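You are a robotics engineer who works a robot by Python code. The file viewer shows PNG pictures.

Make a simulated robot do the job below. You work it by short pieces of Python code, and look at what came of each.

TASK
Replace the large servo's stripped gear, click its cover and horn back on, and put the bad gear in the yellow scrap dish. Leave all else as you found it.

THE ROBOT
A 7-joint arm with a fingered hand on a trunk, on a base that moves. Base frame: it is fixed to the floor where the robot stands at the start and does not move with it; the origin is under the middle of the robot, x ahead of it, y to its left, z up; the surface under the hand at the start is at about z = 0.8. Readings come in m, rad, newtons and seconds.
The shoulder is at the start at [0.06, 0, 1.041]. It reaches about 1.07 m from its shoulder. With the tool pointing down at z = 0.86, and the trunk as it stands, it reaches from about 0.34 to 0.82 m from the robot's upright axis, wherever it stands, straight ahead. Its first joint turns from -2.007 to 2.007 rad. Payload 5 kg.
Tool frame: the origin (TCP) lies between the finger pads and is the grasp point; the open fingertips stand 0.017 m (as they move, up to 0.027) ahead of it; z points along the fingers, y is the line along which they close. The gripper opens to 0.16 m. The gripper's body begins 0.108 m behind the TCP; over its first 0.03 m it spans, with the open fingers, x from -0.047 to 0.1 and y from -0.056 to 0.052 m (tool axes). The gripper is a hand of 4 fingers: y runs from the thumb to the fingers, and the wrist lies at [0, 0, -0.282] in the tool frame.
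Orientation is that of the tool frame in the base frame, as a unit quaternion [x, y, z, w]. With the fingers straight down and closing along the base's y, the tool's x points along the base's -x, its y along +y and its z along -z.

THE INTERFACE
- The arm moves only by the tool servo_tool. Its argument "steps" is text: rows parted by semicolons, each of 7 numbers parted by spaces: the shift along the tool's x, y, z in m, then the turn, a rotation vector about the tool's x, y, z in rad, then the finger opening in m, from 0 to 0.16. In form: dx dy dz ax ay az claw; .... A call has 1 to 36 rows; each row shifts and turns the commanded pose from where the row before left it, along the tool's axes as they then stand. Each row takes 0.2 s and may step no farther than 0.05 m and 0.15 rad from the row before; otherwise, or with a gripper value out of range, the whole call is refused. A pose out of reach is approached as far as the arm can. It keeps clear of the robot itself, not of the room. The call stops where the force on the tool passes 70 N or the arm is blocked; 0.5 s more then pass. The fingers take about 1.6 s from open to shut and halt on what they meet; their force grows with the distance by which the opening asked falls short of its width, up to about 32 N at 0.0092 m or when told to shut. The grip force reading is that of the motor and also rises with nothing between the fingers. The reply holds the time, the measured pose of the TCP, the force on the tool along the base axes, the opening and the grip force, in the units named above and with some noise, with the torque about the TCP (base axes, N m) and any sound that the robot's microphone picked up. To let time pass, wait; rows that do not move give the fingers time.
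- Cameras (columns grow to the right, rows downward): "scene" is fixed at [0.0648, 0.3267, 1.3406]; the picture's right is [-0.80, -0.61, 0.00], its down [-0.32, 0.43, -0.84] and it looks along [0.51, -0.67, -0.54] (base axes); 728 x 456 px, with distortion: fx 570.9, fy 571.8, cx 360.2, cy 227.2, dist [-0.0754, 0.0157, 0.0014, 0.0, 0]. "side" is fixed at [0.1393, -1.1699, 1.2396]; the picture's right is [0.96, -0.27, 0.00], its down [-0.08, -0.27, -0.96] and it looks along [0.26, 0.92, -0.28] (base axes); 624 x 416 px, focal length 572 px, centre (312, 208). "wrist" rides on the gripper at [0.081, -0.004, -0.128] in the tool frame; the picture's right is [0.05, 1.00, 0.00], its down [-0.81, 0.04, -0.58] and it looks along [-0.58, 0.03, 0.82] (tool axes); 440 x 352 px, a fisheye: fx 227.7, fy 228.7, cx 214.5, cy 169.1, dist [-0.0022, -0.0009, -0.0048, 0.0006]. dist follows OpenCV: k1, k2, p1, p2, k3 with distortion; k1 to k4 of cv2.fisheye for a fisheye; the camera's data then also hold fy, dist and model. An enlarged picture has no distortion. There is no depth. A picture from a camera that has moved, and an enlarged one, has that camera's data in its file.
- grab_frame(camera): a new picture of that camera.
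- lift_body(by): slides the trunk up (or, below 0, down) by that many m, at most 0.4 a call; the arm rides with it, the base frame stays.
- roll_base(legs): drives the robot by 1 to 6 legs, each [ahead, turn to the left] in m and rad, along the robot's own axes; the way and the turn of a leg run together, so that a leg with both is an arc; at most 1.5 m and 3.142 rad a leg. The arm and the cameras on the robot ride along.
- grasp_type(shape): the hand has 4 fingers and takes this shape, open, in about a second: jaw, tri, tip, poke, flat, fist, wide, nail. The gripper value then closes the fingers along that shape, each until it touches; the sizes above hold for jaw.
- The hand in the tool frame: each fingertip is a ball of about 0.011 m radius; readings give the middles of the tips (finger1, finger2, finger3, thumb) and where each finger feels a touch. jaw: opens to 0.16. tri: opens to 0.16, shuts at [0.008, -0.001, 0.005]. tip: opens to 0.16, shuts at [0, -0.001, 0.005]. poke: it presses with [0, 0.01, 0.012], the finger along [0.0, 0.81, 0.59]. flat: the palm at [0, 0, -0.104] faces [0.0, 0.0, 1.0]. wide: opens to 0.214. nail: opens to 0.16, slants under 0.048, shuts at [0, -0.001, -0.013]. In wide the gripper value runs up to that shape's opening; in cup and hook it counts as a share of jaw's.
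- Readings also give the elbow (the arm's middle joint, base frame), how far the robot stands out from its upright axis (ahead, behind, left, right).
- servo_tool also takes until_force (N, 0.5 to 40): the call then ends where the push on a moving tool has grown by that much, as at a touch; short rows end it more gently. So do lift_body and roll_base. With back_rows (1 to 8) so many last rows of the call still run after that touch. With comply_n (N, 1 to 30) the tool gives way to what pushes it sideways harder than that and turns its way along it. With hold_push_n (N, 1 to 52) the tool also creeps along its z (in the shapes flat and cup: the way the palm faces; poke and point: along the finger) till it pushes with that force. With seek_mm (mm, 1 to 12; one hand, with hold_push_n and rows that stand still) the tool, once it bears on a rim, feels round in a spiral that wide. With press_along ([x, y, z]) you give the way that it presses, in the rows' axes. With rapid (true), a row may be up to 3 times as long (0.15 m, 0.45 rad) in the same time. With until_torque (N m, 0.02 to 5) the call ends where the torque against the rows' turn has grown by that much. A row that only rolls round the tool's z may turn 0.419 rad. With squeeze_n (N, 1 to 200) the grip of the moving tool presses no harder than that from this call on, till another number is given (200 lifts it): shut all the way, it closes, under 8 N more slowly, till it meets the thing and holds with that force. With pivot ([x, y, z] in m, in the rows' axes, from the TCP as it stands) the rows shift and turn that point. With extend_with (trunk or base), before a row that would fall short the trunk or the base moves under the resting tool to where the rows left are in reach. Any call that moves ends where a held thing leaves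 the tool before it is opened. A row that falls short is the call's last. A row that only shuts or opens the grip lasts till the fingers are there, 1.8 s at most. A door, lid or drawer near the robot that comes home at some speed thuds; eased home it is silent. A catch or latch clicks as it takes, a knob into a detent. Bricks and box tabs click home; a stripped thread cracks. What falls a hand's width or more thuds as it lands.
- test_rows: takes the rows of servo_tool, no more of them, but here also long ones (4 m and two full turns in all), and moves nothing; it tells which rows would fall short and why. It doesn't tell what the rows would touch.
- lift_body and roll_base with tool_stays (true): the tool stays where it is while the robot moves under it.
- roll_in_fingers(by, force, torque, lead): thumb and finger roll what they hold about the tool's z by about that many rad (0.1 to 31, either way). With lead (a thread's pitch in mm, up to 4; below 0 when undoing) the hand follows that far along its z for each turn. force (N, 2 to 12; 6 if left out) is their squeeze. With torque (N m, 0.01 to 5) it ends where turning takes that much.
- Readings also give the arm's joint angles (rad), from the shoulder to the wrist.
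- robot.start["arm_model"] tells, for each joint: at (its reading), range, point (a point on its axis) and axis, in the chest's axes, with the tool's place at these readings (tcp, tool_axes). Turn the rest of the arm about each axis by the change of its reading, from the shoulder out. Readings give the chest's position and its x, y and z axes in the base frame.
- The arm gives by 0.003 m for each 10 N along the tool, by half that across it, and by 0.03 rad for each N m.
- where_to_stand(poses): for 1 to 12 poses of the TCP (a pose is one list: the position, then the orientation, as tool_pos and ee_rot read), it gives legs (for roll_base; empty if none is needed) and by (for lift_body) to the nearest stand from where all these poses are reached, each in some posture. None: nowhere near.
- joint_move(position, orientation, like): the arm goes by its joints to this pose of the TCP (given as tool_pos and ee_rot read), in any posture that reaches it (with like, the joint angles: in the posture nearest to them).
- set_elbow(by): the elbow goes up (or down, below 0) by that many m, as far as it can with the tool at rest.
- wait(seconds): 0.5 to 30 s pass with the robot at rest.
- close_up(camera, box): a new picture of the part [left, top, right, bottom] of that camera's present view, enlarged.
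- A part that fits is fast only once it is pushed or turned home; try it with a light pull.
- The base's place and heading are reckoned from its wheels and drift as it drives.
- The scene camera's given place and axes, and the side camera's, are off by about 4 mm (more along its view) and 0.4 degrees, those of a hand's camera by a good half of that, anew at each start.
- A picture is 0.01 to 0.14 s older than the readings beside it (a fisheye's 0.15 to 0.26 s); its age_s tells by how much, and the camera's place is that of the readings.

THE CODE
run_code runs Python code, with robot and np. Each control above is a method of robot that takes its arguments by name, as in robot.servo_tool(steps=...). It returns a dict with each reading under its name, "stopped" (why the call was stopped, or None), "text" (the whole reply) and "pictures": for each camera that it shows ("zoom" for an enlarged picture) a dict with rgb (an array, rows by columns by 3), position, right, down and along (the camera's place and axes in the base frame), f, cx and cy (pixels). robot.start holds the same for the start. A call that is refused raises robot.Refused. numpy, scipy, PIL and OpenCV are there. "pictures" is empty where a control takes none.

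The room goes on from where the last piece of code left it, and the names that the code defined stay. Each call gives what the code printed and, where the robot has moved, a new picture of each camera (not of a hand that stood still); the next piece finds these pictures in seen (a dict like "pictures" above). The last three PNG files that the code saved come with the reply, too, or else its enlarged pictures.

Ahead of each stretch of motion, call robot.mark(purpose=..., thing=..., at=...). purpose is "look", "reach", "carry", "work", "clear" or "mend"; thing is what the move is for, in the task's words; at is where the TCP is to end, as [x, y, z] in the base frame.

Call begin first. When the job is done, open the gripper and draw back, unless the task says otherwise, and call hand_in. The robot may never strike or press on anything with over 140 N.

Request:
begin()

```text
The code runs in /workdir/runs/start0.
time: 0.0
tool_pos: [0.505, -0.2042, 1.0259]
ee_rot: [0.0, 1.0, 0.0, -0.001]
ft_force: [0.0, 0.4, -0.1]
moment: [0.0, 0.03, -0.02]
finger_gap: 0.1599
gripper_force: 0.0
shape: jaw
fingertips: [[0.0294, 0.0896, 0.0071], [0.0005, 0.0906, 0.0067], [-0.0301, 0.0901, 0.0071], [0.0001, -0.0922, 0.0041]]
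joint angles: [0.506, 0.183, 0.084, 1.761, -0.421, 1.417, -2.395]
elbow: [0.1592, -0.0492, 1.4128]
trunk travel left (down, up): [-0.65, 0.34]
robot x, y, heading: [0.0022, 0.0, -0.001]
stands out: [0.572, 0.302, 0.345, 0.345]
chest position: [0.0002, -0.0002, 1.0401]
chest axes: [[1.0, 0.0, 0.0], [0.0, 1.0, 0.0], [0.0, 0.0, 1.0]]
at 0 s; pictures: scene, wrist, side
```

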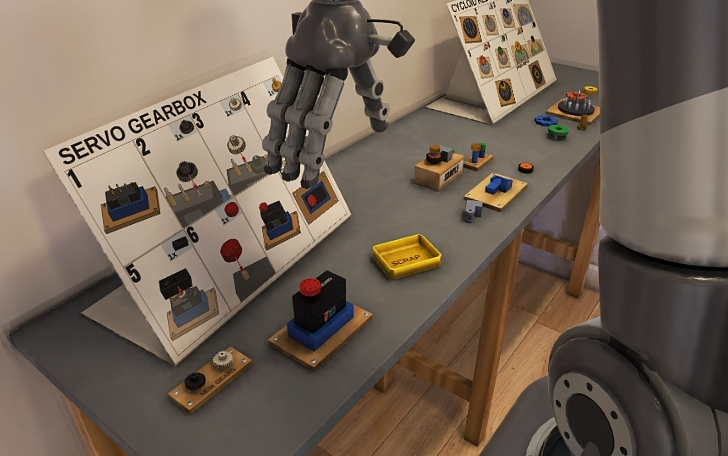

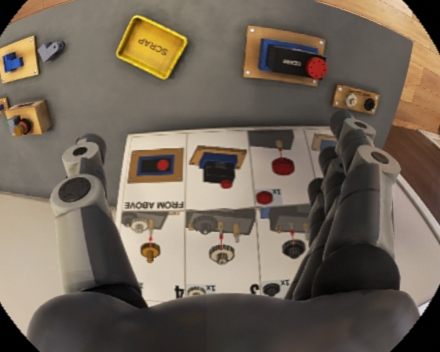

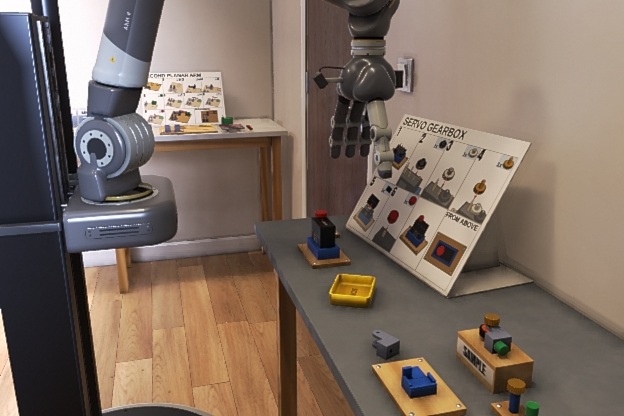

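```python
from PIL import Image
import cv2
print(robot.start.keys())
print(robot.start['text'] if 'text' in robot.start else '')
for k,v in robot.start['pictures'].items():
    print(k,{a:b for a,b in v.items() if a!='rgb'})
def cu(cam,box,name):
    r=robot.close_up(camera=cam,box=box)
    p=r['pictures']['zoom']
    Image.fromarray(p['rgb']).save(name)
    print(name,p['rgb'].shape,{a:b for a,b in p.items() if a!='rgb'})
    return p
a=cu('scene',[40,50,360,370],'a.png')
b=cu('scene',[255,260,385,380],'b.png')
c=cu('scene',[155,330,265,420],'c.png')
```

```text
dict_keys(['stopped', 'text', 'time', 'tool_pos', 'ee_rot', 'ft_force', 'moment', 'finger_gap', 'gripper_force', 'shape', 'fingertips', 'joint angles', 'elbow', 'trunk travel left (down, up)', 'robot x, y, heading', 'stands out', 'chest position', 'chest axes', 'pictures', 'arm_model'])
time: 0.0
tool_pos: [0.505, -0.2042, 1.0259]
ee_rot: [0.0, 1.0, 0.0, -0.001]
ft_force: [0.0, 0.4, -0.1]
moment: [0.0, 0.03, -0.02]
finger_gap: 0.1599
gripper_force: 0.0
shape: jaw
fingertips: [[0.0294, 0.0896, 0.0071], [0.0005, 0.0906, 0.0067], [-0.0301, 0.0901, 0.0071], [0.0001, -0.0922, 0.0041]]
joint angles: [0.506, 0.183, 0.084, 1.761, -0.421, 1.417, -2.395]
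elbow: [0.1592, -0.0492, 1.4128]
trunk travel left (down, up): [-0.65, 0.34]
robot x, y, heading: [0.0022, 0.0, -0.001]
stands out: [0.572, 0.302, 0.345, 0.345]
chest position: [0.0002, -0.0002, 1.0401]
chest axes: [[1.0, 0.0, 0.0], [0.0, 1.0, 0.0], [0.0, 0.0, 1.0]]
scene {'position': array([0.0648, 0.3267, 1.3406]), 'right': array([-0.7956, -0.6059,  0.    ]), 'down': array([-0.3243,  0.4258, -0.8447]), 'along': array([ 0.5118, -0.672 , -0.5352]), 'f': 570.9, 'cx': 360.2, 'cy': 227.2, 'fy': 571.8, 'dist': array([-0.0754,  0.0157,  0.0014,  0.    ,  0.    ]), 'model': 'radial', 'age_s': 0.04}
wrist {'position': array([ 0.423 , -0.2095,  1.1542]), 'right': array([-0.0537,  0.9986,  0.0012]), 'down': array([0.8146, 0.0431, 0.5784]), 'along': array([ 0.5775,  0.032 , -0.8157]), 'f': 227.7, 'cx': 214.5, 'cy': 169.1, 'fy': 228.7, 'dist': array([-0.0022, -0.0009, -0.0048,  0.0006]), 'model': 'fisheye', 'age_s': 0.231}
side {'position': array([ 0.1393, -1.1699,  1.2396]), 'right': array([ 0.964 , -0.2659,  0.    ]), 'down': array([-0.0751, -0.2721, -0.9593]), 'along': array([ 0.2551,  0.9248, -0.2823]), 'f': 571.5, 'cx': 312.0, 'cy': 208.0, 'age_s': 0.021}
a.png (453, 728, 3) {'position': array([0.0648, 0.3267, 1.3406]), 'right': array([-0.7956, -0.6059,  0.    ]), 'down': array([-0.3243,  0.4258, -0.8447]), 'along': array([ 0.5118, -0.672 , -0.5352]), 'f': 786.7, 'cx': 533.2, 'cy': 251.9, 'age_s': 0.04}
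b.png (453, 728, 3) {'position': array([0.0648, 0.3267, 1.3406]), 'right': array([-0.7956, -0.6059,  0.    ]), 'down': array([-0.3243,  0.4258, -0.8447]), 'along': array([ 0.5118, -0.672 , -0.5352]), 'f': 2141.8, 'cx': 515.8, 'cy': -123.0, 'age_s': 0.04}
c.png (453, 728, 3) {'position': array([0.0648, 0.3267, 1.3406]), 'right': array([-0.7956, -0.6059,  0.    ]), 'down': array([-0.3243,  0.4258, -0.8447]), 'along': array([ 0.5118, -0.672 , -0.5352]), 'f': 2795.5, 'cx': 1109.1, 'cy': -504.6, 'age_s': 0.04}
at 0 s; pictures: a.png, b.png, c.png
```

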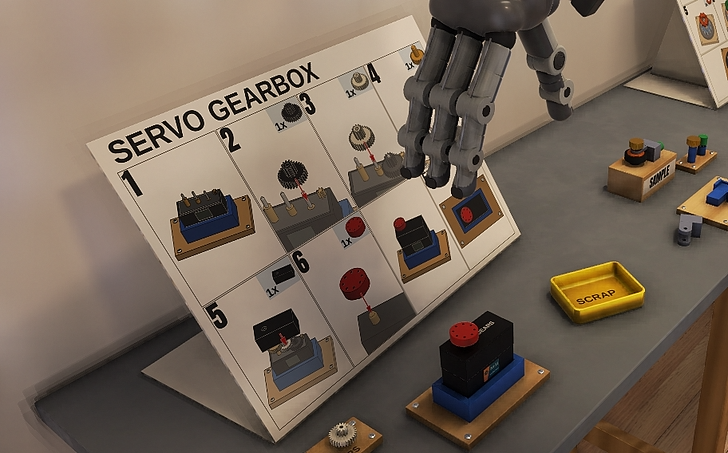

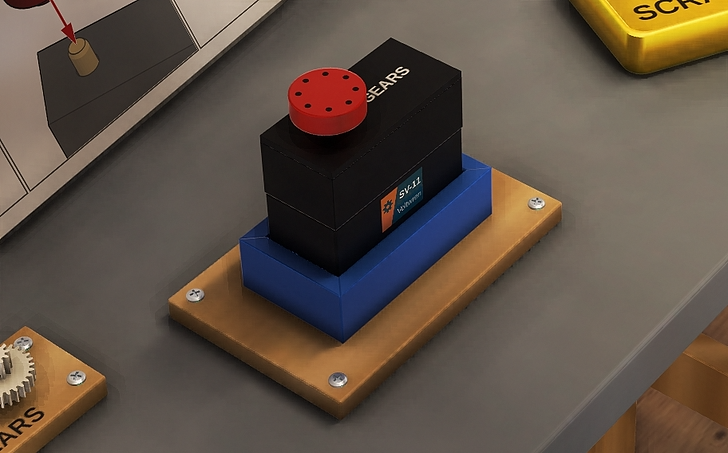

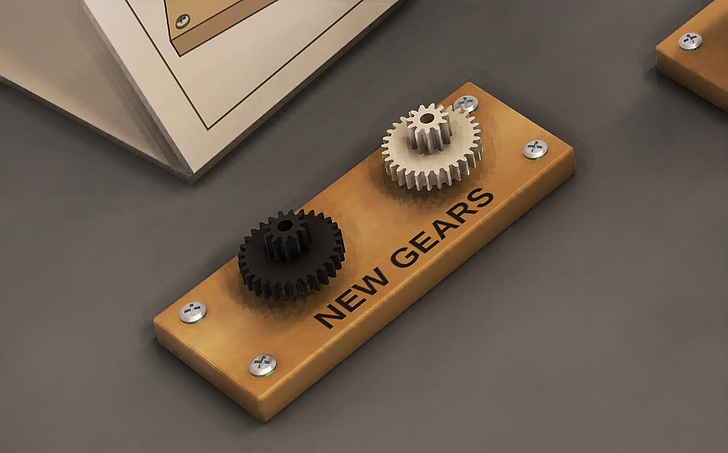

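```python
a=cu('scene',[60,110,220,250],'a.png')
b=cu('scene',[180,70,320,200],'b.png')
c=cu('scene',[120,200,300,350],'c.png')
```

```text
a.png (453, 728, 3) {'position': array([0.0648, 0.3267, 1.3406]), 'right': array([-0.7956, -0.6059,  0.    ]), 'down': array([-0.3243,  0.4258, -0.8447]), 'along': array([ 0.5118, -0.672 , -0.5352]), 'f': 1807.9, 'cx': 1074.1, 'cy': 380.5, 'age_s': 0.04}
b.png (453, 728, 3) {'position': array([0.0648, 0.3267, 1.3406]), 'right': array([-0.7956, -0.6059,  0.    ]), 'down': array([-0.3243,  0.4258, -0.8447]), 'along': array([ 0.5118, -0.672 , -0.5352]), 'f': 1958.8, 'cx': 746.4, 'cy': 546.5, 'age_s': 0.04}
c.png (453, 728, 3) {'position': array([0.0648, 0.3267, 1.3406]), 'right': array([-0.7956, -0.6059,  0.    ]), 'down': array([-0.3243,  0.4258, -0.8447]), 'along': array([ 0.5118, -0.672 , -0.5352]), 'f': 1701.9, 'cx': 817.5, 'cy': 82.4, 'age_s': 0.04}
at 0 s; pictures: a.png, b.png, c.png
```

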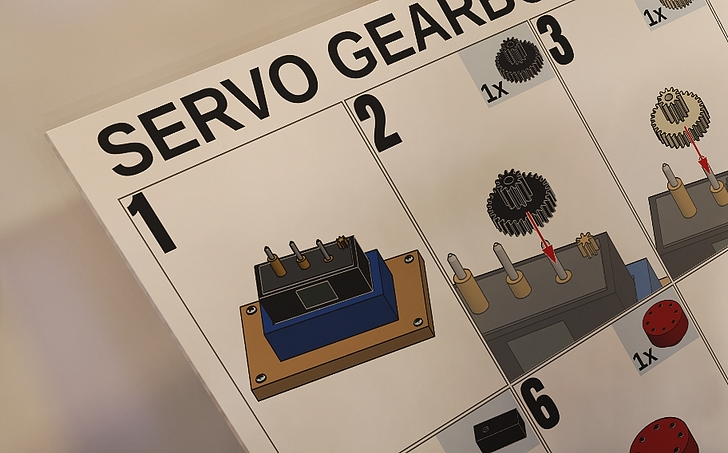

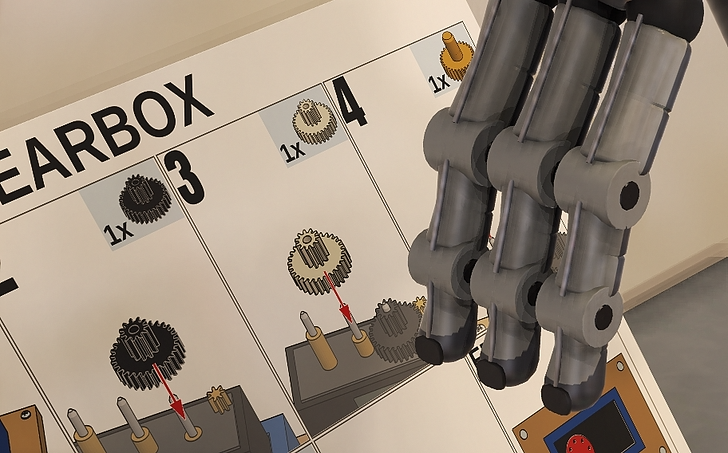

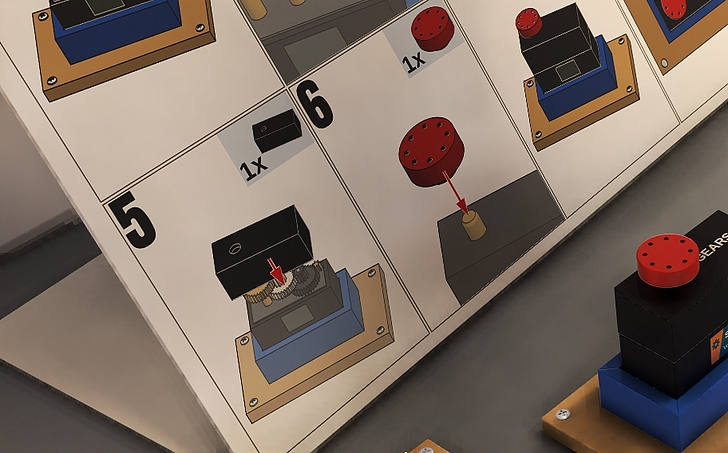

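```python
a=cu('side',[340,110,540,300],'a.png')
b=cu('side',[280,200,370,280],'b.png')
c=cu('wrist',[110,125,330,300],'c.png')
```

```text
a.png (416, 624, 3) {'position': array([ 0.1393, -1.1699,  1.2396]), 'right': array([ 0.964 , -0.2659,  0.    ]), 'down': array([-0.0751, -0.2721, -0.9593]), 'along': array([ 0.2551,  0.9248, -0.2823]), 'f': 1251.2, 'cx': 31.7, 'cy': 214.6, 'age_s': 0.021}
b.png (416, 624, 3) {'position': array([ 0.1393, -1.1699,  1.2396]), 'right': array([ 0.964 , -0.2659,  0.    ]), 'down': array([-0.0751, -0.2721, -0.9593]), 'along': array([ 0.2551,  0.9248, -0.2823]), 'f': 2971.7, 'cx': 244.4, 'cy': 41.6, 'age_s': 0.021}
c.png (440, 440, 3) {'position': array([ 0.423 , -0.2095,  1.1542]), 'right': array([-0.0537,  0.9986,  0.0012]), 'down': array([0.8146, 0.0431, 0.5784]), 'along': array([ 0.5775,  0.032 , -0.8157]), 'f': 365.0, 'cx': 206.4, 'cy': 127.3, 'age_s': 0.231}
at 0 s; pictures: a.png, b.png, c.png
```

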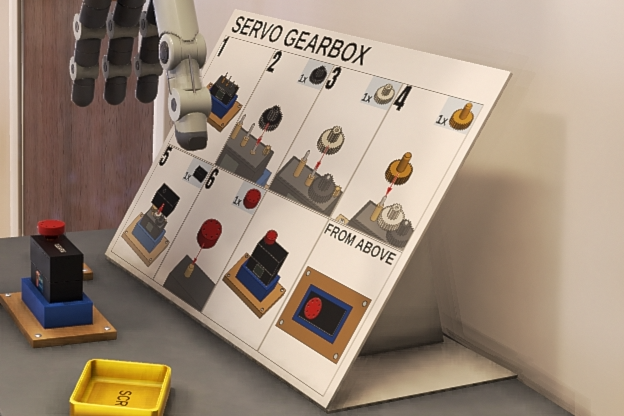

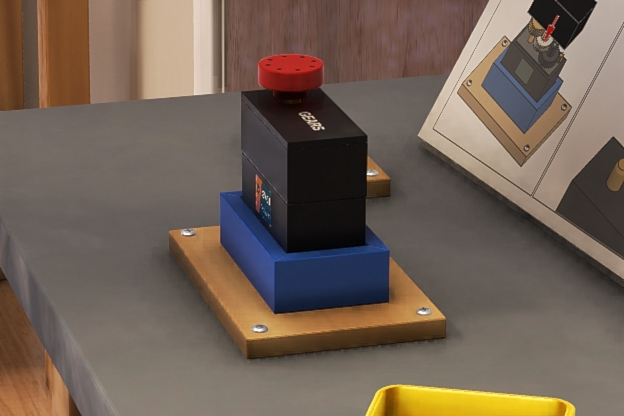

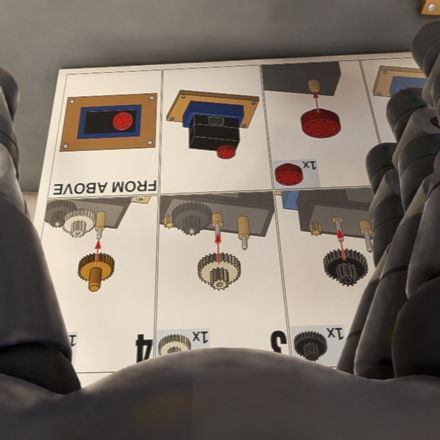

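```python
P={}
P['sc1']=cu('scene',[270,265,370,341],'a.png')
P['sd1']=cu('side',[275,203,379,272],'b.png')
P['w1']=cu('wrist',[235,10,395,130],'c.png')
```

```text
a.png (453, 728, 3) {'position': array([0.0648, 0.3267, 1.3406]), 'right': array([-0.7956, -0.6059,  0.    ]), 'down': array([-0.3243,  0.4258, -0.8447]), 'along': array([ 0.5118, -0.672 , -0.5352]), 'f': 3392.5, 'cx': 603.7, 'cy': -224.6, 'age_s': 0.04}
b.png (416, 624, 3) {'position': array([ 0.1393, -1.1699,  1.2396]), 'right': array([ 0.964 , -0.2659,  0.    ]), 'down': array([-0.0751, -0.2721, -0.9593]), 'along': array([ 0.2551,  0.9248, -0.2823]), 'f': 3428.9, 'cx': 222.0, 'cy': 31.0, 'age_s': 0.021}
c.png (440, 440, 3) {'position': array([ 0.423 , -0.2095,  1.1542]), 'right': array([-0.0537,  0.9986,  0.0012]), 'down': array([0.8146, 0.0431, 0.5784]), 'along': array([ 0.5775,  0.032 , -0.8157]), 'f': 347.6, 'cx': -31.8, 'cy': 456.8, 'age_s': 0.231}
at 0 s; pictures: a.png, b.png, c.png
```

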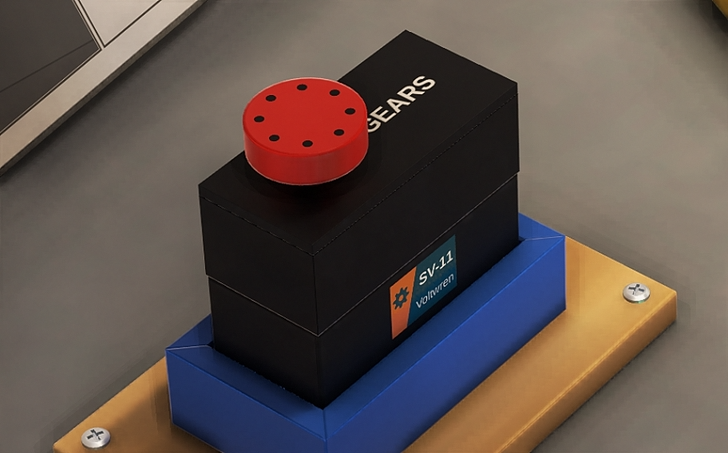

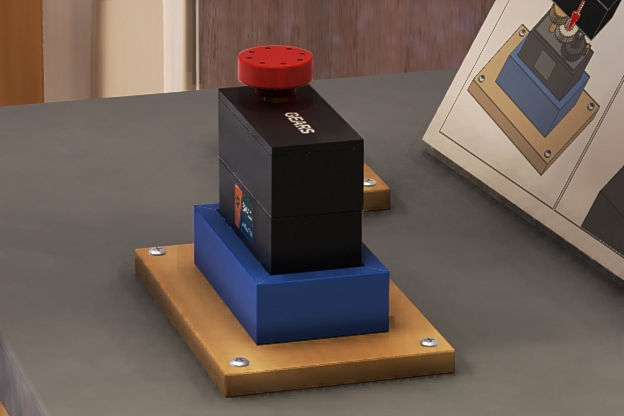

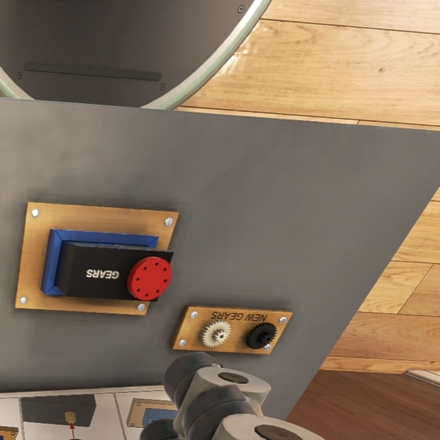

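```python
def ray(p,u,v):
    fy=p.get('fy',p['f'])
    x=(u-p['cx'])/p['f']; y=(v-p['cy'])/fy
    m=p.get('model')
    if m=='fisheye':
        K=np.array([[p['f'],0,p['cx']],[0,fy,p['cy']],[0,0,1]])
        x,y=cv2.fisheye.undistortPoints(np.array([[[u,v]]],float),K,np.array(p['dist']))[0,0]
    elif m=='radial':
        K=np.array([[p['f'],0,p['cx']],[0,fy,p['cy']],[0,0,1]])
        x,y=cv2.undistortPoints(np.array([[[u,v]]],float),K,np.array(p['dist']))[0,0]
    d=np.array(p['along'])+x*np.array(p['right'])+y*np.array(p['down'])
    return np.array(p['position']),d/np.linalg.norm(d)
def tri(*obs):
    A=np.zeros((3,3));b=np.zeros(3);rs=[]
    for p,u,v in obs:
        o,d=ray(p,u,v);M=np.eye(3)-np.outer(d,d);A+=M;b+=M@o;rs.append((o,d,M))
    X=np.linalg.solve(A,b)
    return X.round(4),[round(float(np.linalg.norm(M@(X-o)))*1000,1) for o,d,M in rs]
def onz(p,u,v,z):
    o,d=ray(p,u,v);return (o+d*(z-o[2])/d[2]).round(4)
def proj(p,X):
    q=np.array(X)-np.array(p['position'])
    c=np.array([q@p['right'],q@p['down'],q@p['along']])
    fy=p.get('fy',p['f'])
    K=np.array([[p['f'],0,p['cx']],[0,fy,p['cy']],[0,0,1]])
    m=p.get('model')
    if m=='fisheye':
        return cv2.fisheye.projectPoints(c.reshape(1,1,3),np.zeros(3),np.zeros(3),K,np.array(p['dist']))[0].ravel()
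    if m=='radial':
        return cv2.projectPoints(c.reshape(1,1,3),np.zeros(3),np.zeros(3),K,np.array(p['dist']))[0].ravel()
    return np.array([p['cx']+p['f']*c[0]/c[2],p['cy']+fy*c[1]/c[2]])
s,d,w=P['sc1'],P['sd1'],P['w1']
print('horn',tri((s,304.5,115),(d,275,55),(w,149.5,278.5)),tri((s,304.5,115),(d,275,55)),tri((s,304.5,115),(w,149.5,278.5)))
print('c-+',tri((s,313,242),(d,218,88)))
print('c++',tri((s,198,184),(d,310,84)))
print('c--',tri((s,518,84),(d,271,147)))
print('c+-',tri((s,406,30),(d,364,140)))
print('seam--',tri((s,519,172),(d,271,217)))
print('seam-+',tri((s,318,336),(d,219,158)))
print('screw--',tri((s,636,291),(d,239,361),(w,35,212.5)))
print('blue--',tri((s,565,237),(d,257,284)))
print('blue-+',tri((s,326,440),(d,193,206)))
P['sc2']=cu('scene',[155,330,265,420],'c.png')
print('white',tri((P['sc2'],427,118),(w,220,336)))
print('black',tri((P['sc2'],285,225),(w,265,338)))
```

```text
horn (array([ 0.456 , -0.0858,  0.8979]), [1.7, 1.4, 2.8]) (array([ 0.4574, -0.0847,  0.8981]), [0.2, 0.2]) (array([ 0.4553, -0.0856,  0.8974]), [2.2, 2.2])
c-+ (array([ 0.4416, -0.0683,  0.8826]), [0.2, 0.2])
c++ (array([ 0.4748, -0.0689,  0.8813]), [0.4, 0.4])
c-- (array([ 0.4411, -0.136 ,  0.8825]), [0.2, 0.2])
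c+- (array([ 0.4735, -0.1362,  0.8824]), [0.0, 0.0])
seam-- (array([ 0.4412, -0.1358,  0.8579]), [0.3, 0.3])
seam-+ (array([ 0.4418, -0.0683,  0.8567]), [0.3, 0.3])
screw-- (array([ 0.4232, -0.1566,  0.8171]), [0.4, 1.4, 1.7])
blue-- (array([ 0.4342, -0.1433,  0.8375]), [0.4, 0.4])
blue-+ (array([ 0.4343, -0.0608,  0.837 ]), [0.4, 0.4])
c.png (453, 728, 3) {'position': array([0.0648, 0.3267, 1.3406]), 'right': array([-0.7956, -0.6059,  0.    ]), 'down': array([-0.3243,  0.4258, -0.8447]), 'along': array([ 0.5118, -0.672 , -0.5352]), 'f': 2795.5, 'cx': 1109.1, 'cy': -504.6, 'age_s': 0.04}
white (array([0.5058, 0.0257, 0.8339]), [2.4, 2.4])
black (array([0.5062, 0.0693, 0.8324]), [2.9, 2.9])
at 0 s; pictures: c.png
```

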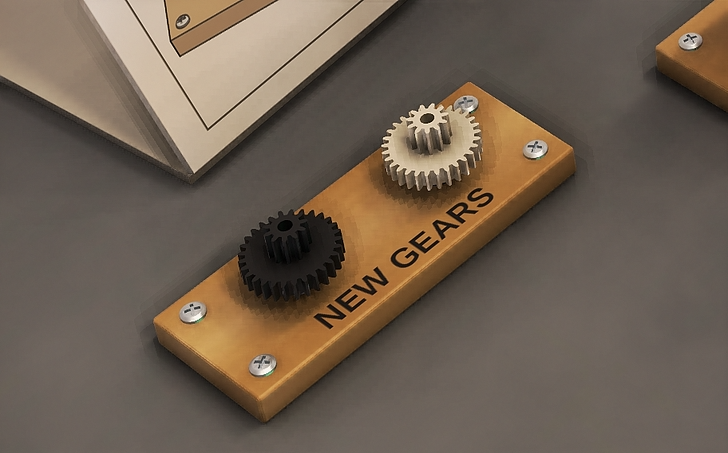

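```python
import json
print(robot.start['arm_model'])
S=robot.start['pictures']
print('card bottom -y',tri((S['scene'],351,214),(S['side'],447,298)))
print('card top -y',tri((S['scene'],273,57),(S['side'],532,142)))
print('card top +y',tri((S['scene'],43,150),(S['side'],404,114)))
print('card bottom +y',tri((S['scene'],175,365),(S['side'],345,227)))
P['f1']=cu('scene',[255,95,400,195],'a.png')
P['f2']=cu('side',[310,100,420,190],'b.png')
P['f3']=cu('scene',[355,220,460,290],'c.png')
```

```text
{'at': [0.50684, 0.18343, 0.08465, 1.76156, -0.4201, 1.41686, -2.39372], 'range': [[-1.95477, 1.95477], [-0.31416, 2.70526], [-2.56563, 2.56563], [0.03491, 2.56563], [-2.86234, 2.86234], [-2.86234, 2.86234], [-3.00197, 3.00197]], 'point': [[0.06, 0.0, -0.0999], [0.06, 0.0, 0.0001], [0.0785, -0.0103, 0.1142], [0.1571, -0.0501, 0.3733], [0.2771, -0.1041, 0.3642], [0.5046, -0.205, 0.2667], [0.5046, -0.205, 0.1967]], 'axis': [[0.0, 0.0, -1.0], [0.4855, 0.8742, 0.0], [0.1594, -0.0885, 0.9832], [0.4111, 0.9115, 0.0154], [0.851, -0.3777, -0.3649], [0.6353, 0.5893, -0.4991], [0.0008, 0.001, -1.0]], 'slides': [False, False, False, False, False, False, False], 'tcp': [0.5048, -0.2048, -0.0151], 'tool_axes': [[-1.0, 0.0001, -0.0008], [0.0001, 1.0, 0.001], [0.0008, 0.001, -1.0]]}
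card bottom -y (array([ 0.6067, -0.3596,  0.8124]), [2.1, 2.1])
card top -y (array([ 0.756 , -0.3408,  1.0739]), [0.9, 0.9])
card top +y (array([0.7097, 0.0801, 1.0726]), [1.0, 1.0])
card bottom +y (array([0.5614, 0.0622, 0.8099]), [0.3, 0.3])
a.png (453, 728, 3) {'position': array([0.0648, 0.3267, 1.3406]), 'right': array([-0.7956, -0.6059,  0.    ]), 'down': array([-0.3243,  0.4258, -0.8447]), 'along': array([ 0.5118, -0.672 , -0.5352]), 'f': 2567.2, 'cx': 512.4, 'cy': 597.9, 'age_s': 0.04}
b.png (416, 624, 3) {'position': array([ 0.1393, -1.1699,  1.2396]), 'right': array([ 0.964 , -0.2659,  0.    ]), 'down': array([-0.0751, -0.2721, -0.9593]), 'along': array([ 0.2551,  0.9248, -0.2823]), 'f': 2641.5, 'cx': 67.0, 'cy': 499.2, 'age_s': 0.021}
c.png (453, 728, 3) {'position': array([0.0648, 0.3267, 1.3406]), 'right': array([-0.7956, -0.6059,  0.    ]), 'down': array([-0.3243,  0.4258, -0.8447]), 'along': array([ 0.5118, -0.672 , -0.5352]), 'f': 3692.3, 'cx': 57.1, 'cy': 46.6, 'age_s': 0.04}
at 0 s; pictures: a.png, b.png, c.png
```

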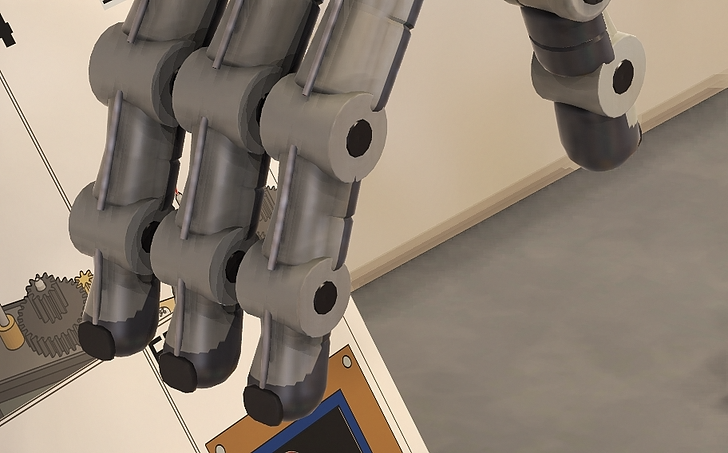

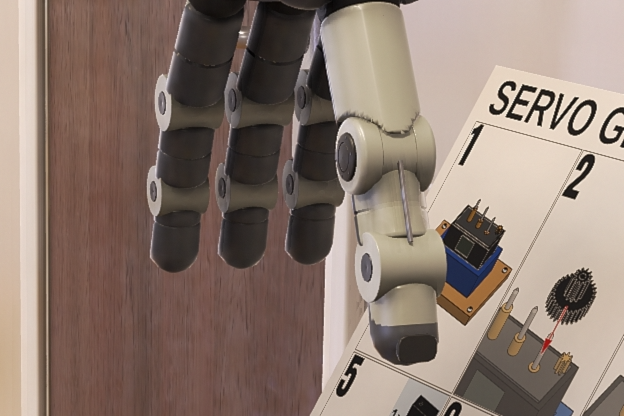

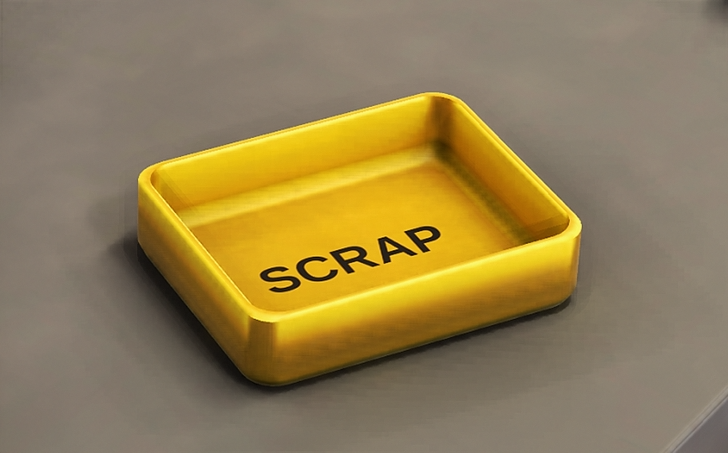

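```python
from scipy.spatial.transform import Rotation as Rot
robot.mark(purpose='reach',thing='servo horn',at=[0.457,-0.085,0.896])
r=robot.grasp_type(shape='tip')
print(r['text'])
```

```text
time: 0.9
tool_pos: [0.505, -0.2042, 1.0259]
ee_rot: [0.0, 1.0, 0.0, -0.001]
ft_force: [0.8, 0.5, 0.3]
moment: [0.04, -0.03, -0.02]
finger_gap: 0.1599
gripper_force: 0.2
shape: tip
fingertips: [[0.03, 0.1229, -0.0137], [0.0005, 0.0906, 0.0067], [-0.0309, 0.1228, -0.0135], [-0.0002, -0.0932, 0.0042]]
joint angles: [0.508, 0.183, 0.086, 1.761, -0.421, 1.417, -2.395]
elbow: [0.1592, -0.0492, 1.4128]
trunk travel left (down, up): [-0.65, 0.34]
robot x, y, heading: [0.0022, 0.0, -0.001]
stands out: [0.572, 0.302, 0.345, 0.345]
chest position: [0.0003, -0.0002, 1.0401]
chest axes: [[1.0, 0.0, -0.0001], [0.0, 1.0, 0.0], [0.0001, 0.0, 1.0]]
at 1 s; pictures: scene, wrist, side
```

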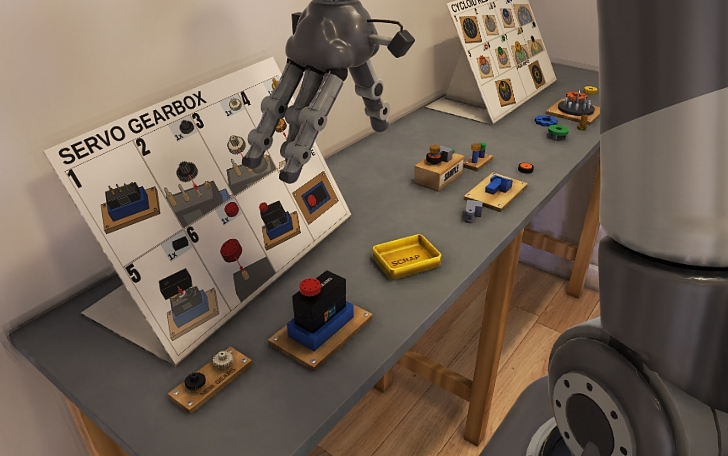

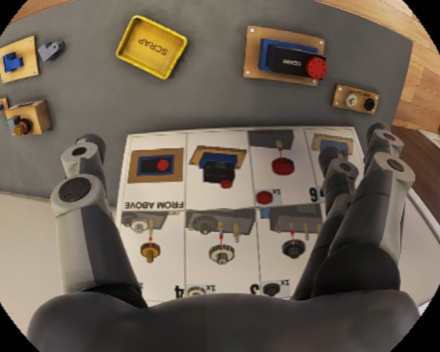

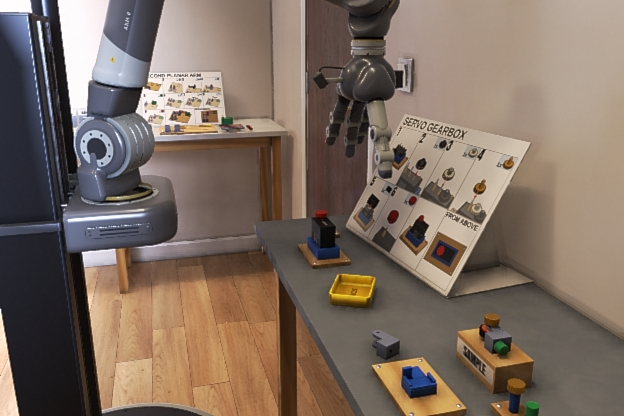

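```python
state={'r':r}
R0=Rot.from_quat([0,1,0,0])
def Ryaw(phi): # tool y = (sin phi, cos phi)
    return Rot.from_rotvec([0,0,-np.radians(phi)])*R0
def cur():
    r=state['r'];return np.array(r['tool_pos'],float),Rot.from_quat(r['ee_rot'])
def yaw_of(R):
    y=R.apply([0,1,0]);return np.degrees(np.arctan2(y[0],y[1]))
def rows_from(poses,p=None,R=None):
    if p is None:p,R=cur()
    out=[]
    for q,Q,g in poses:
        d=R.inv().apply(q-p);a=(R.inv()*Q).as_rotvec()
        out.append(' '.join('%.5f'%v for v in [*d,*a,g]));p,R=q,Q
    return '; '.join(out)
print({k:v for k,v in r.items() if k not in('text','pictures')})
for phi in (90,-90,-60):
    p,R=cur()
    poses=[(p+(np.array([0.457,-0.085,0.95])-p)*t,Ryaw(phi*t),0.05) for t in np.linspace(0,1,13)[1:]]
    poses+=[(np.array([0.457,-0.085,0.90]),Ryaw(phi),0.05),(np.array([0.457,-0.11,0.865]),Ryaw(phi),0.05),(np.array([0.44,-0.1,0.9]),Ryaw(phi),0.05),(np.array([0.43,0.05,0.82]),Ryaw(phi),0.05)]
    print(phi,robot.test_rows(steps=rows_from(poses))['text'])
```

```text
{'stopped': None, 'time': 0.9, 'tool_pos': [0.505, -0.2042, 1.0259], 'ee_rot': [0.0, 1.0, 0.0, -0.001], 'ft_force': [0.8, 0.5, 0.3], 'moment': [0.04, -0.03, -0.02], 'finger_gap': 0.1599, 'gripper_force': 0.2, 'shape': 'tip', 'fingertips': [[0.03, 0.1229, -0.0137], [0.0005, 0.0906, 0.0067], [-0.0309, 0.1228, -0.0135], [-0.0002, -0.0932, 0.0042]], 'joint angles': [0.508, 0.183, 0.086, 1.761, -0.421, 1.417, -2.395], 'elbow': [0.1592, -0.0492, 1.4128], 'trunk travel left (down, up)': [-0.65, 0.34], 'robot x, y, heading': [0.0022, 0.0, -0.001], 'stands out': [0.572, 0.302, 0.345, 0.345], 'chest position': [0.0003, -0.0002, 1.0401], 'chest axes': [[1.0, 0.0, -0.0001], [0.0, 1.0, 0.0], [0.0001, 0.0, 1.0]]}
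90 every row is in reach
fingertips at the last pose, as now bent (base frame): [[0.553, 0.08, 0.835], [0.521, 0.05, 0.814], [0.553, 0.02, 0.835], [0.338, 0.05, 0.816]]
-90 every row is in reach
fingertips at the last pose, as now bent (base frame): [[0.307, 0.02, 0.834], [0.341, 0.05, 0.813], [0.307, 0.08, 0.834], [0.524, 0.05, 0.817]]
-60 every row is in reach
fingertips at the last pose, as now bent (base frame): [[0.309, 0.085, 0.834], [0.353, 0.094, 0.813], [0.339, 0.137, 0.834], [0.511, 0.003, 0.816]]
at 1 s; pictures: scene, wrist, side
```

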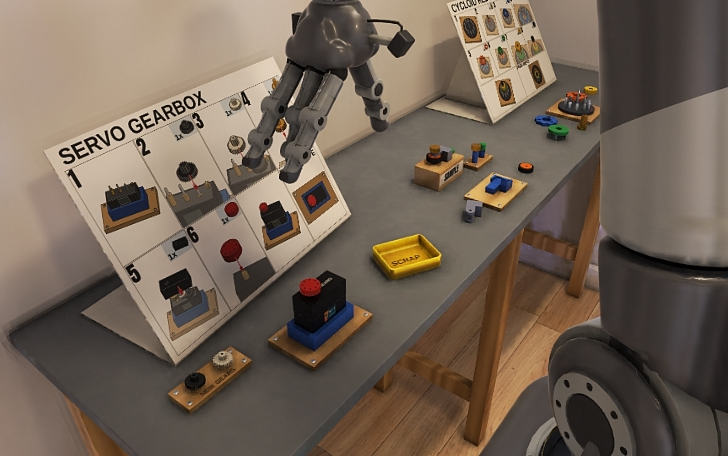

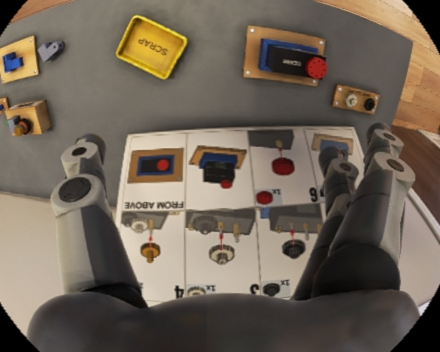

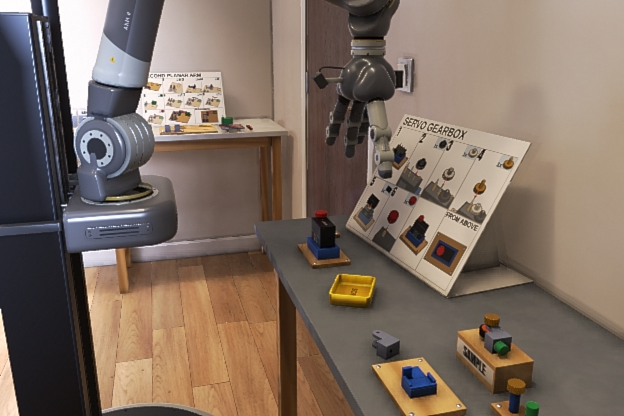

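```python
from scipy.optimize import least_squares
AM=robot.start['arm_model']
def fk(q,chest=np.array([0,0,1.0401])):
    T=np.eye(4);pts=[]
    for i in range(7):
        a=np.array(AM['axis'][i]);a/=np.linalg.norm(a);pt=np.array(AM['point'][i])
        pts.append((T@np.r_[pt,1])[:3]+chest)
        Rm=Rot.from_rotvec(a*(q[i]-AM['at'][i])).as_matrix()
        M=np.eye(4);M[:3,:3]=Rm;M[:3,3]=pt-Rm@pt;T=T@M
    p=(T@np.r_[AM['tcp'],1])[:3]+chest
    return p,Rot.from_matrix(T[:3,:3]@np.array(AM['tool_axes']).T),pts
for phi in (90,-90):
    q=np.array(AM['at']);q[6]+=np.radians(phi)
    for q3 in (0.08,-0.3,-0.6,-0.9,0.4,0.8):
        def f(x):
            p,R,_=fk(x);return np.r_[p-[0.457,-0.1,0.87],0.3*(R.inv()*Ryaw(phi)).as_rotvec(),x[2]-q3]
        s_=least_squares(f,q);print(phi,s_.x.round(2),fk(s_.x)[2][3].round(2),round(s_.cost,6))
```

```text
90 [ 0.32  0.19  0.08  2.2  -0.25  0.87 -0.46] [ 0.17 -0.03  1.41] 0.0
90 [-0.03  0.2  -0.3   2.2  -0.14  0.88 -0.56] [ 0.17 -0.01  1.41] 0.0
90 [-0.31  0.23 -0.6   2.2  -0.05  0.89 -0.65] [0.18 0.01 1.41] 0.0
90 [-0.57  0.29 -0.9   2.2   0.08  0.91 -0.78] [0.19 0.05 1.4 ] 0.0
90 [ 0.62  0.21  0.4   2.2  -0.35  0.88 -0.37] [ 0.16 -0.05  1.41] 0.0
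90 [ 0.98  0.26  0.8   2.2  -0.51  0.9  -0.23] [ 0.16 -0.09  1.41] 0.0
-90 [ 0.32  0.19  0.08  2.2  -0.25  0.87 -3.6 ] [ 0.17 -0.03  1.41] 0.0
-90 [-0.03  0.2  -0.3   2.2  -0.14  0.88 -3.7 ] [ 0.17 -0.01  1.41] 0.0
-90 [-0.31  0.23 -0.6   2.2  -0.05  0.89 -3.79] [0.18 0.01 1.41] 0.0
-90 [-0.57  0.29 -0.9   2.2   0.08  0.91 -3.93] [0.19 0.05 1.4 ] 0.0
-90 [ 0.62  0.21  0.4   2.2  -0.35  0.88 -3.51] [ 0.16 -0.05  1.41] 0.0
-90 [ 0.98  0.26  0.8   2.2  -0.51  0.9  -3.38] [ 0.15 -0.09  1.41] 0.0
at 1 s; pictures: none, as the robot has not moved
```

```python
LOG=[]
def show(r):
    R=Rot.from_quat(r['ee_rot'])
    print('t',r['time'],'stop',r['stopped'],'pos',r['tool_pos'],'yaw %.2f'%yaw_of(R),'z-axis',R.apply([0,0,1]).round(4),'F',r['ft_force'],'M',r['moment'],'gap',r['finger_gap'],'gf',r['gripper_force'])
    print('  tips',r['fingertips'])
    known=('time','tool_pos','ee_rot','ft_force','moment','finger_gap','gripper_force','shape','fingertips:','joint angles','elbow','trunk travel','robot x','stands out','chest')
    for l in r['text'].split('\n'):
        if not l.startswith(known):print('  >',l)
def servo(steps,**kw):
    r=robot.servo_tool(steps=steps,**kw);state['r']=r;LOG.append(r);show(r);return r
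def plan(wps,phi,g,g0=None,v=0.03,rot=(0,1),gt=(0,1),blend=0.03,n=None):
    p,R=cur();pts=[p]+[np.array(w,float) for w in wps]
    dense=[pts[0]]
    for i in range(1,len(pts)-1):
        a,b,c=pts[i-1],pts[i],pts[i+1]
        la,lc=np.linalg.norm(b-a),np.linalg.norm(c-b)
        ra,rc=min(blend,la/2),min(blend,lc/2)
        s0=b+(a-b)/la*ra;s1=b+(c-b)/lc*rc
        for t in np.linspace(0,1,12):dense.append((1-t)**2*s0+2*t*(1-t)*b+t*t*s1)
    dense.append(pts[-1]);dense=np.array(dense)
    L=np.r_[0,np.cumsum(np.linalg.norm(np.diff(dense,axis=0),axis=1))]+np.arange(len(dense))*1e-9
    Q=phi if isinstance(phi,Rot) else Ryaw(phi)
    dr=(R.inv()*Q).as_rotvec()
    if n is None:n=int(max(2,np.ceil(L[-1]/v*1.3),np.ceil(np.linalg.norm(dr)/(rot[1]-rot[0])/0.14*1.3)))
    if g0 is None:g0=g
    out=[]
    for k in range(1,n+1):
        t=k/n;s=0.5*t+0.5*(3*t*t-2*t**3)
        q=np.array([np.interp(s*L[-1],L,dense[:,j]) for j in range(3)])
        sr=np.clip((s-rot[0])/(rot[1]-rot[0]),0,1);sg=np.clip((s-gt[0])/(gt[1]-gt[0]),0,1)
        out.append((q,R*Rot.from_rotvec(dr*sr),g0+(g-g0)*sg))
    return out
def go(wps,phi,g,g0=None,v=0.03,rot=(0,1),gt=(0,1),blend=0.03,n=None,**kw):
    return servo(rows_from(plan(wps,phi,g,g0,v,rot,gt,blend,n)),**kw)
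def cu(cam,box,name=None):
    p=robot.close_up(camera=cam,box=[int(round(b)) for b in box])['pictures']['zoom']
    p['tool']=cur()
    if name:Image.fromarray(p['rgb']).save(name)
    return p
def look(cam,X,half,name=None):
    f=robot.grab_frame(camera=cam)['pictures'][cam]
    u,v=proj(f,X);H,W=f['rgb'].shape[:2]
    hw=half*(W/H if cam!='wrist' else 1)
    return cu(cam,[max(0,u-hw),max(0,v-half),min(W,u+hw),min(H,v+half)],name)
# calibration views from the start pose
P['w0_servo']=look('wrist',[0.457,-0.102,0.83],50,None)
P['w0_rack']=look('wrist',[0.5,0.047,0.82],36,None)
robot.mark(purpose='reach',thing='servo horn',at=[0.457,-0.085,0.93])
go([[0.457,-0.085,0.975],[0.457,-0.085,0.932]],90,0.042,g0=0.16,rot=(0,0.9),gt=(0,0.7))
P['w2']=look('wrist',[0.457,-0.085,0.9],55,'a.png')
P['sc3']=look('scene',[0.457,-0.085,0.9],45,'b.png')
P['sd3']=look('side',[0.457,-0.085,0.9],35,'c.png')
```

```text
t 4.8 stop None pos [0.4575, -0.086, 0.9322] yaw 89.68 z-axis [ 0.0014 -0.0014 -1.    ] F [0.1, -0.5, 0.0] M [-0.01, -0.02, 0.01] gap 0.0414 gf 0.0
  tips [[0.03, 0.1235, -0.015], [0.0005, 0.0303, 0.0067], [-0.0298, 0.1245, -0.0152], [0.0002, -0.034, 0.004]]
  > joints allow a turn about the tool's z of: [3.491, -2.443]
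at 5 s; pictures: scene, wrist, side, a.png, b.png, c.png
```

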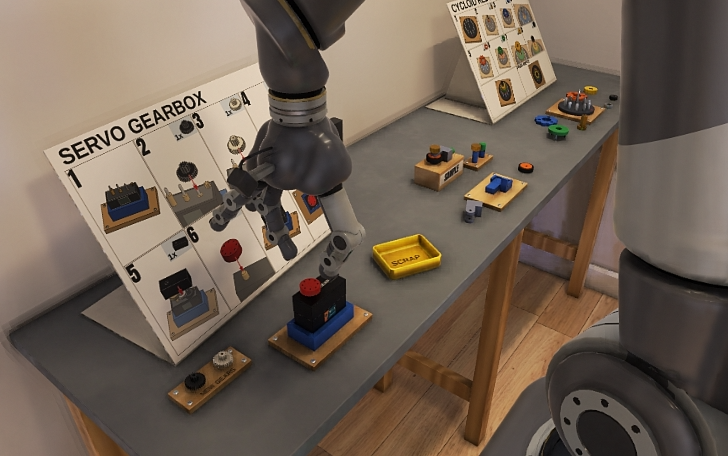

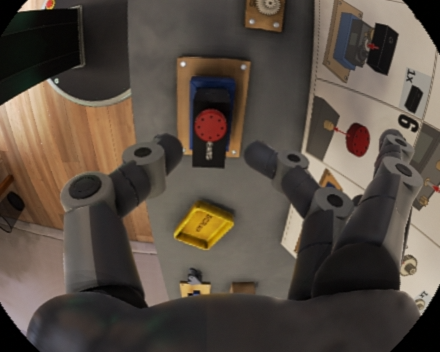

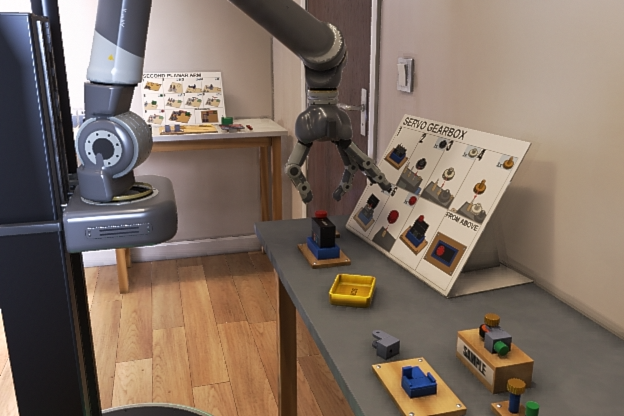

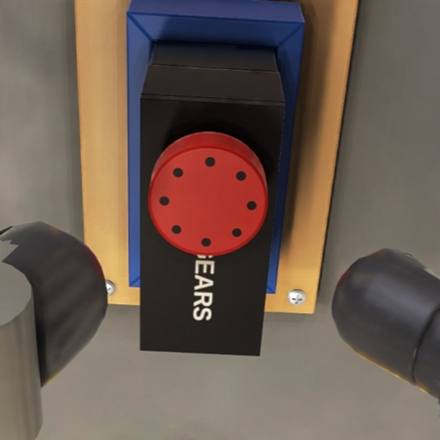

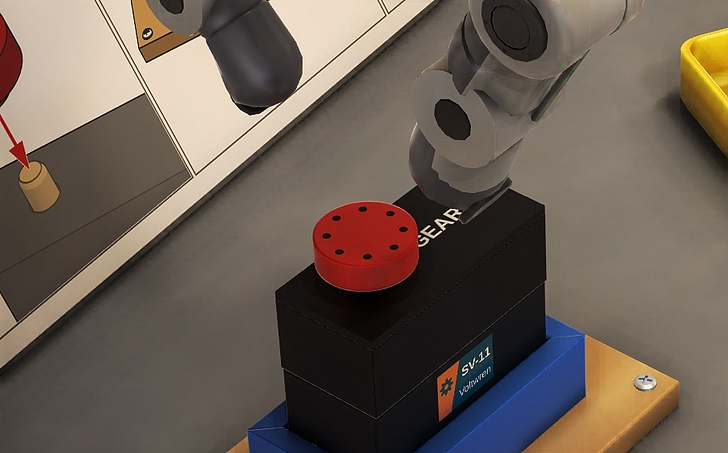

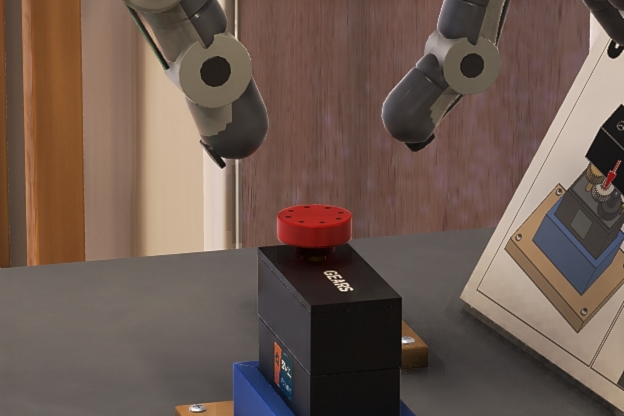

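```python
def tipsW(r):
    R=Rot.from_quat(r['ee_rot']);return np.array(r['tool_pos'])+R.apply(np.array(r['fingertips']))
def ball_outline(p,C,rad):
    o=np.array(p['position']);d=C-o;D=np.linalg.norm(d);d/=D
    e1=np.cross(d,[0,0,1.]);e1/=np.linalg.norm(e1);e2=np.cross(d,e1)
    return np.array([proj(p,C+rad*(np.cos(t)*e1+np.sin(t)*e2)) for t in np.linspace(0,2*np.pi,60)])
def draw(p,curves=(),pts=(),name='a.png',k=2,gamma=0.7,box=None):
    im=(255*(p['rgb']/255.)**gamma).astype(np.uint8)
    im=cv2.resize(im,None,fx=k,fy=k,interpolation=cv2.INTER_CUBIC)
    for c in curves:
        for u,v in c:cv2.circle(im,(int(round((u+.5)*k-.5)),int(round((v+.5)*k-.5))),1,(0,255,0),-1)
    for u,v in pts:cv2.drawMarker(im,(int(round((u+.5)*k-.5)),int(round((v+.5)*k-.5))),(0,255,255),cv2.MARKER_CROSS,10,1)
    if box is not None:im=im[box[1]*k:box[3]*k,box[0]*k:box[2]*k]
    Image.fromarray(im).save(name)
r=state['r'];T=tipsW(r);print(T)
P['w2b']=look('wrist',[0.457,-0.085,0.925],75)
for key,nm in (('w2b','a.png'),('sc3','b.png'),('sd3','c.png')):
    p=P[key];draw(p,[ball_outline(p,T[1],0.011),ball_outline(p,T[3],0.013)],name=nm)
```

```text
[[ 0.58080692 -0.05528051  0.9473316 ]
 [ 0.48780616 -0.085338    0.92554204]
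 [ 0.58214489 -0.11507355  0.94761783]
 [ 0.42350512 -0.08599804  0.92815177]]
at 5 s; pictures: a.png, b.png, c.png
```

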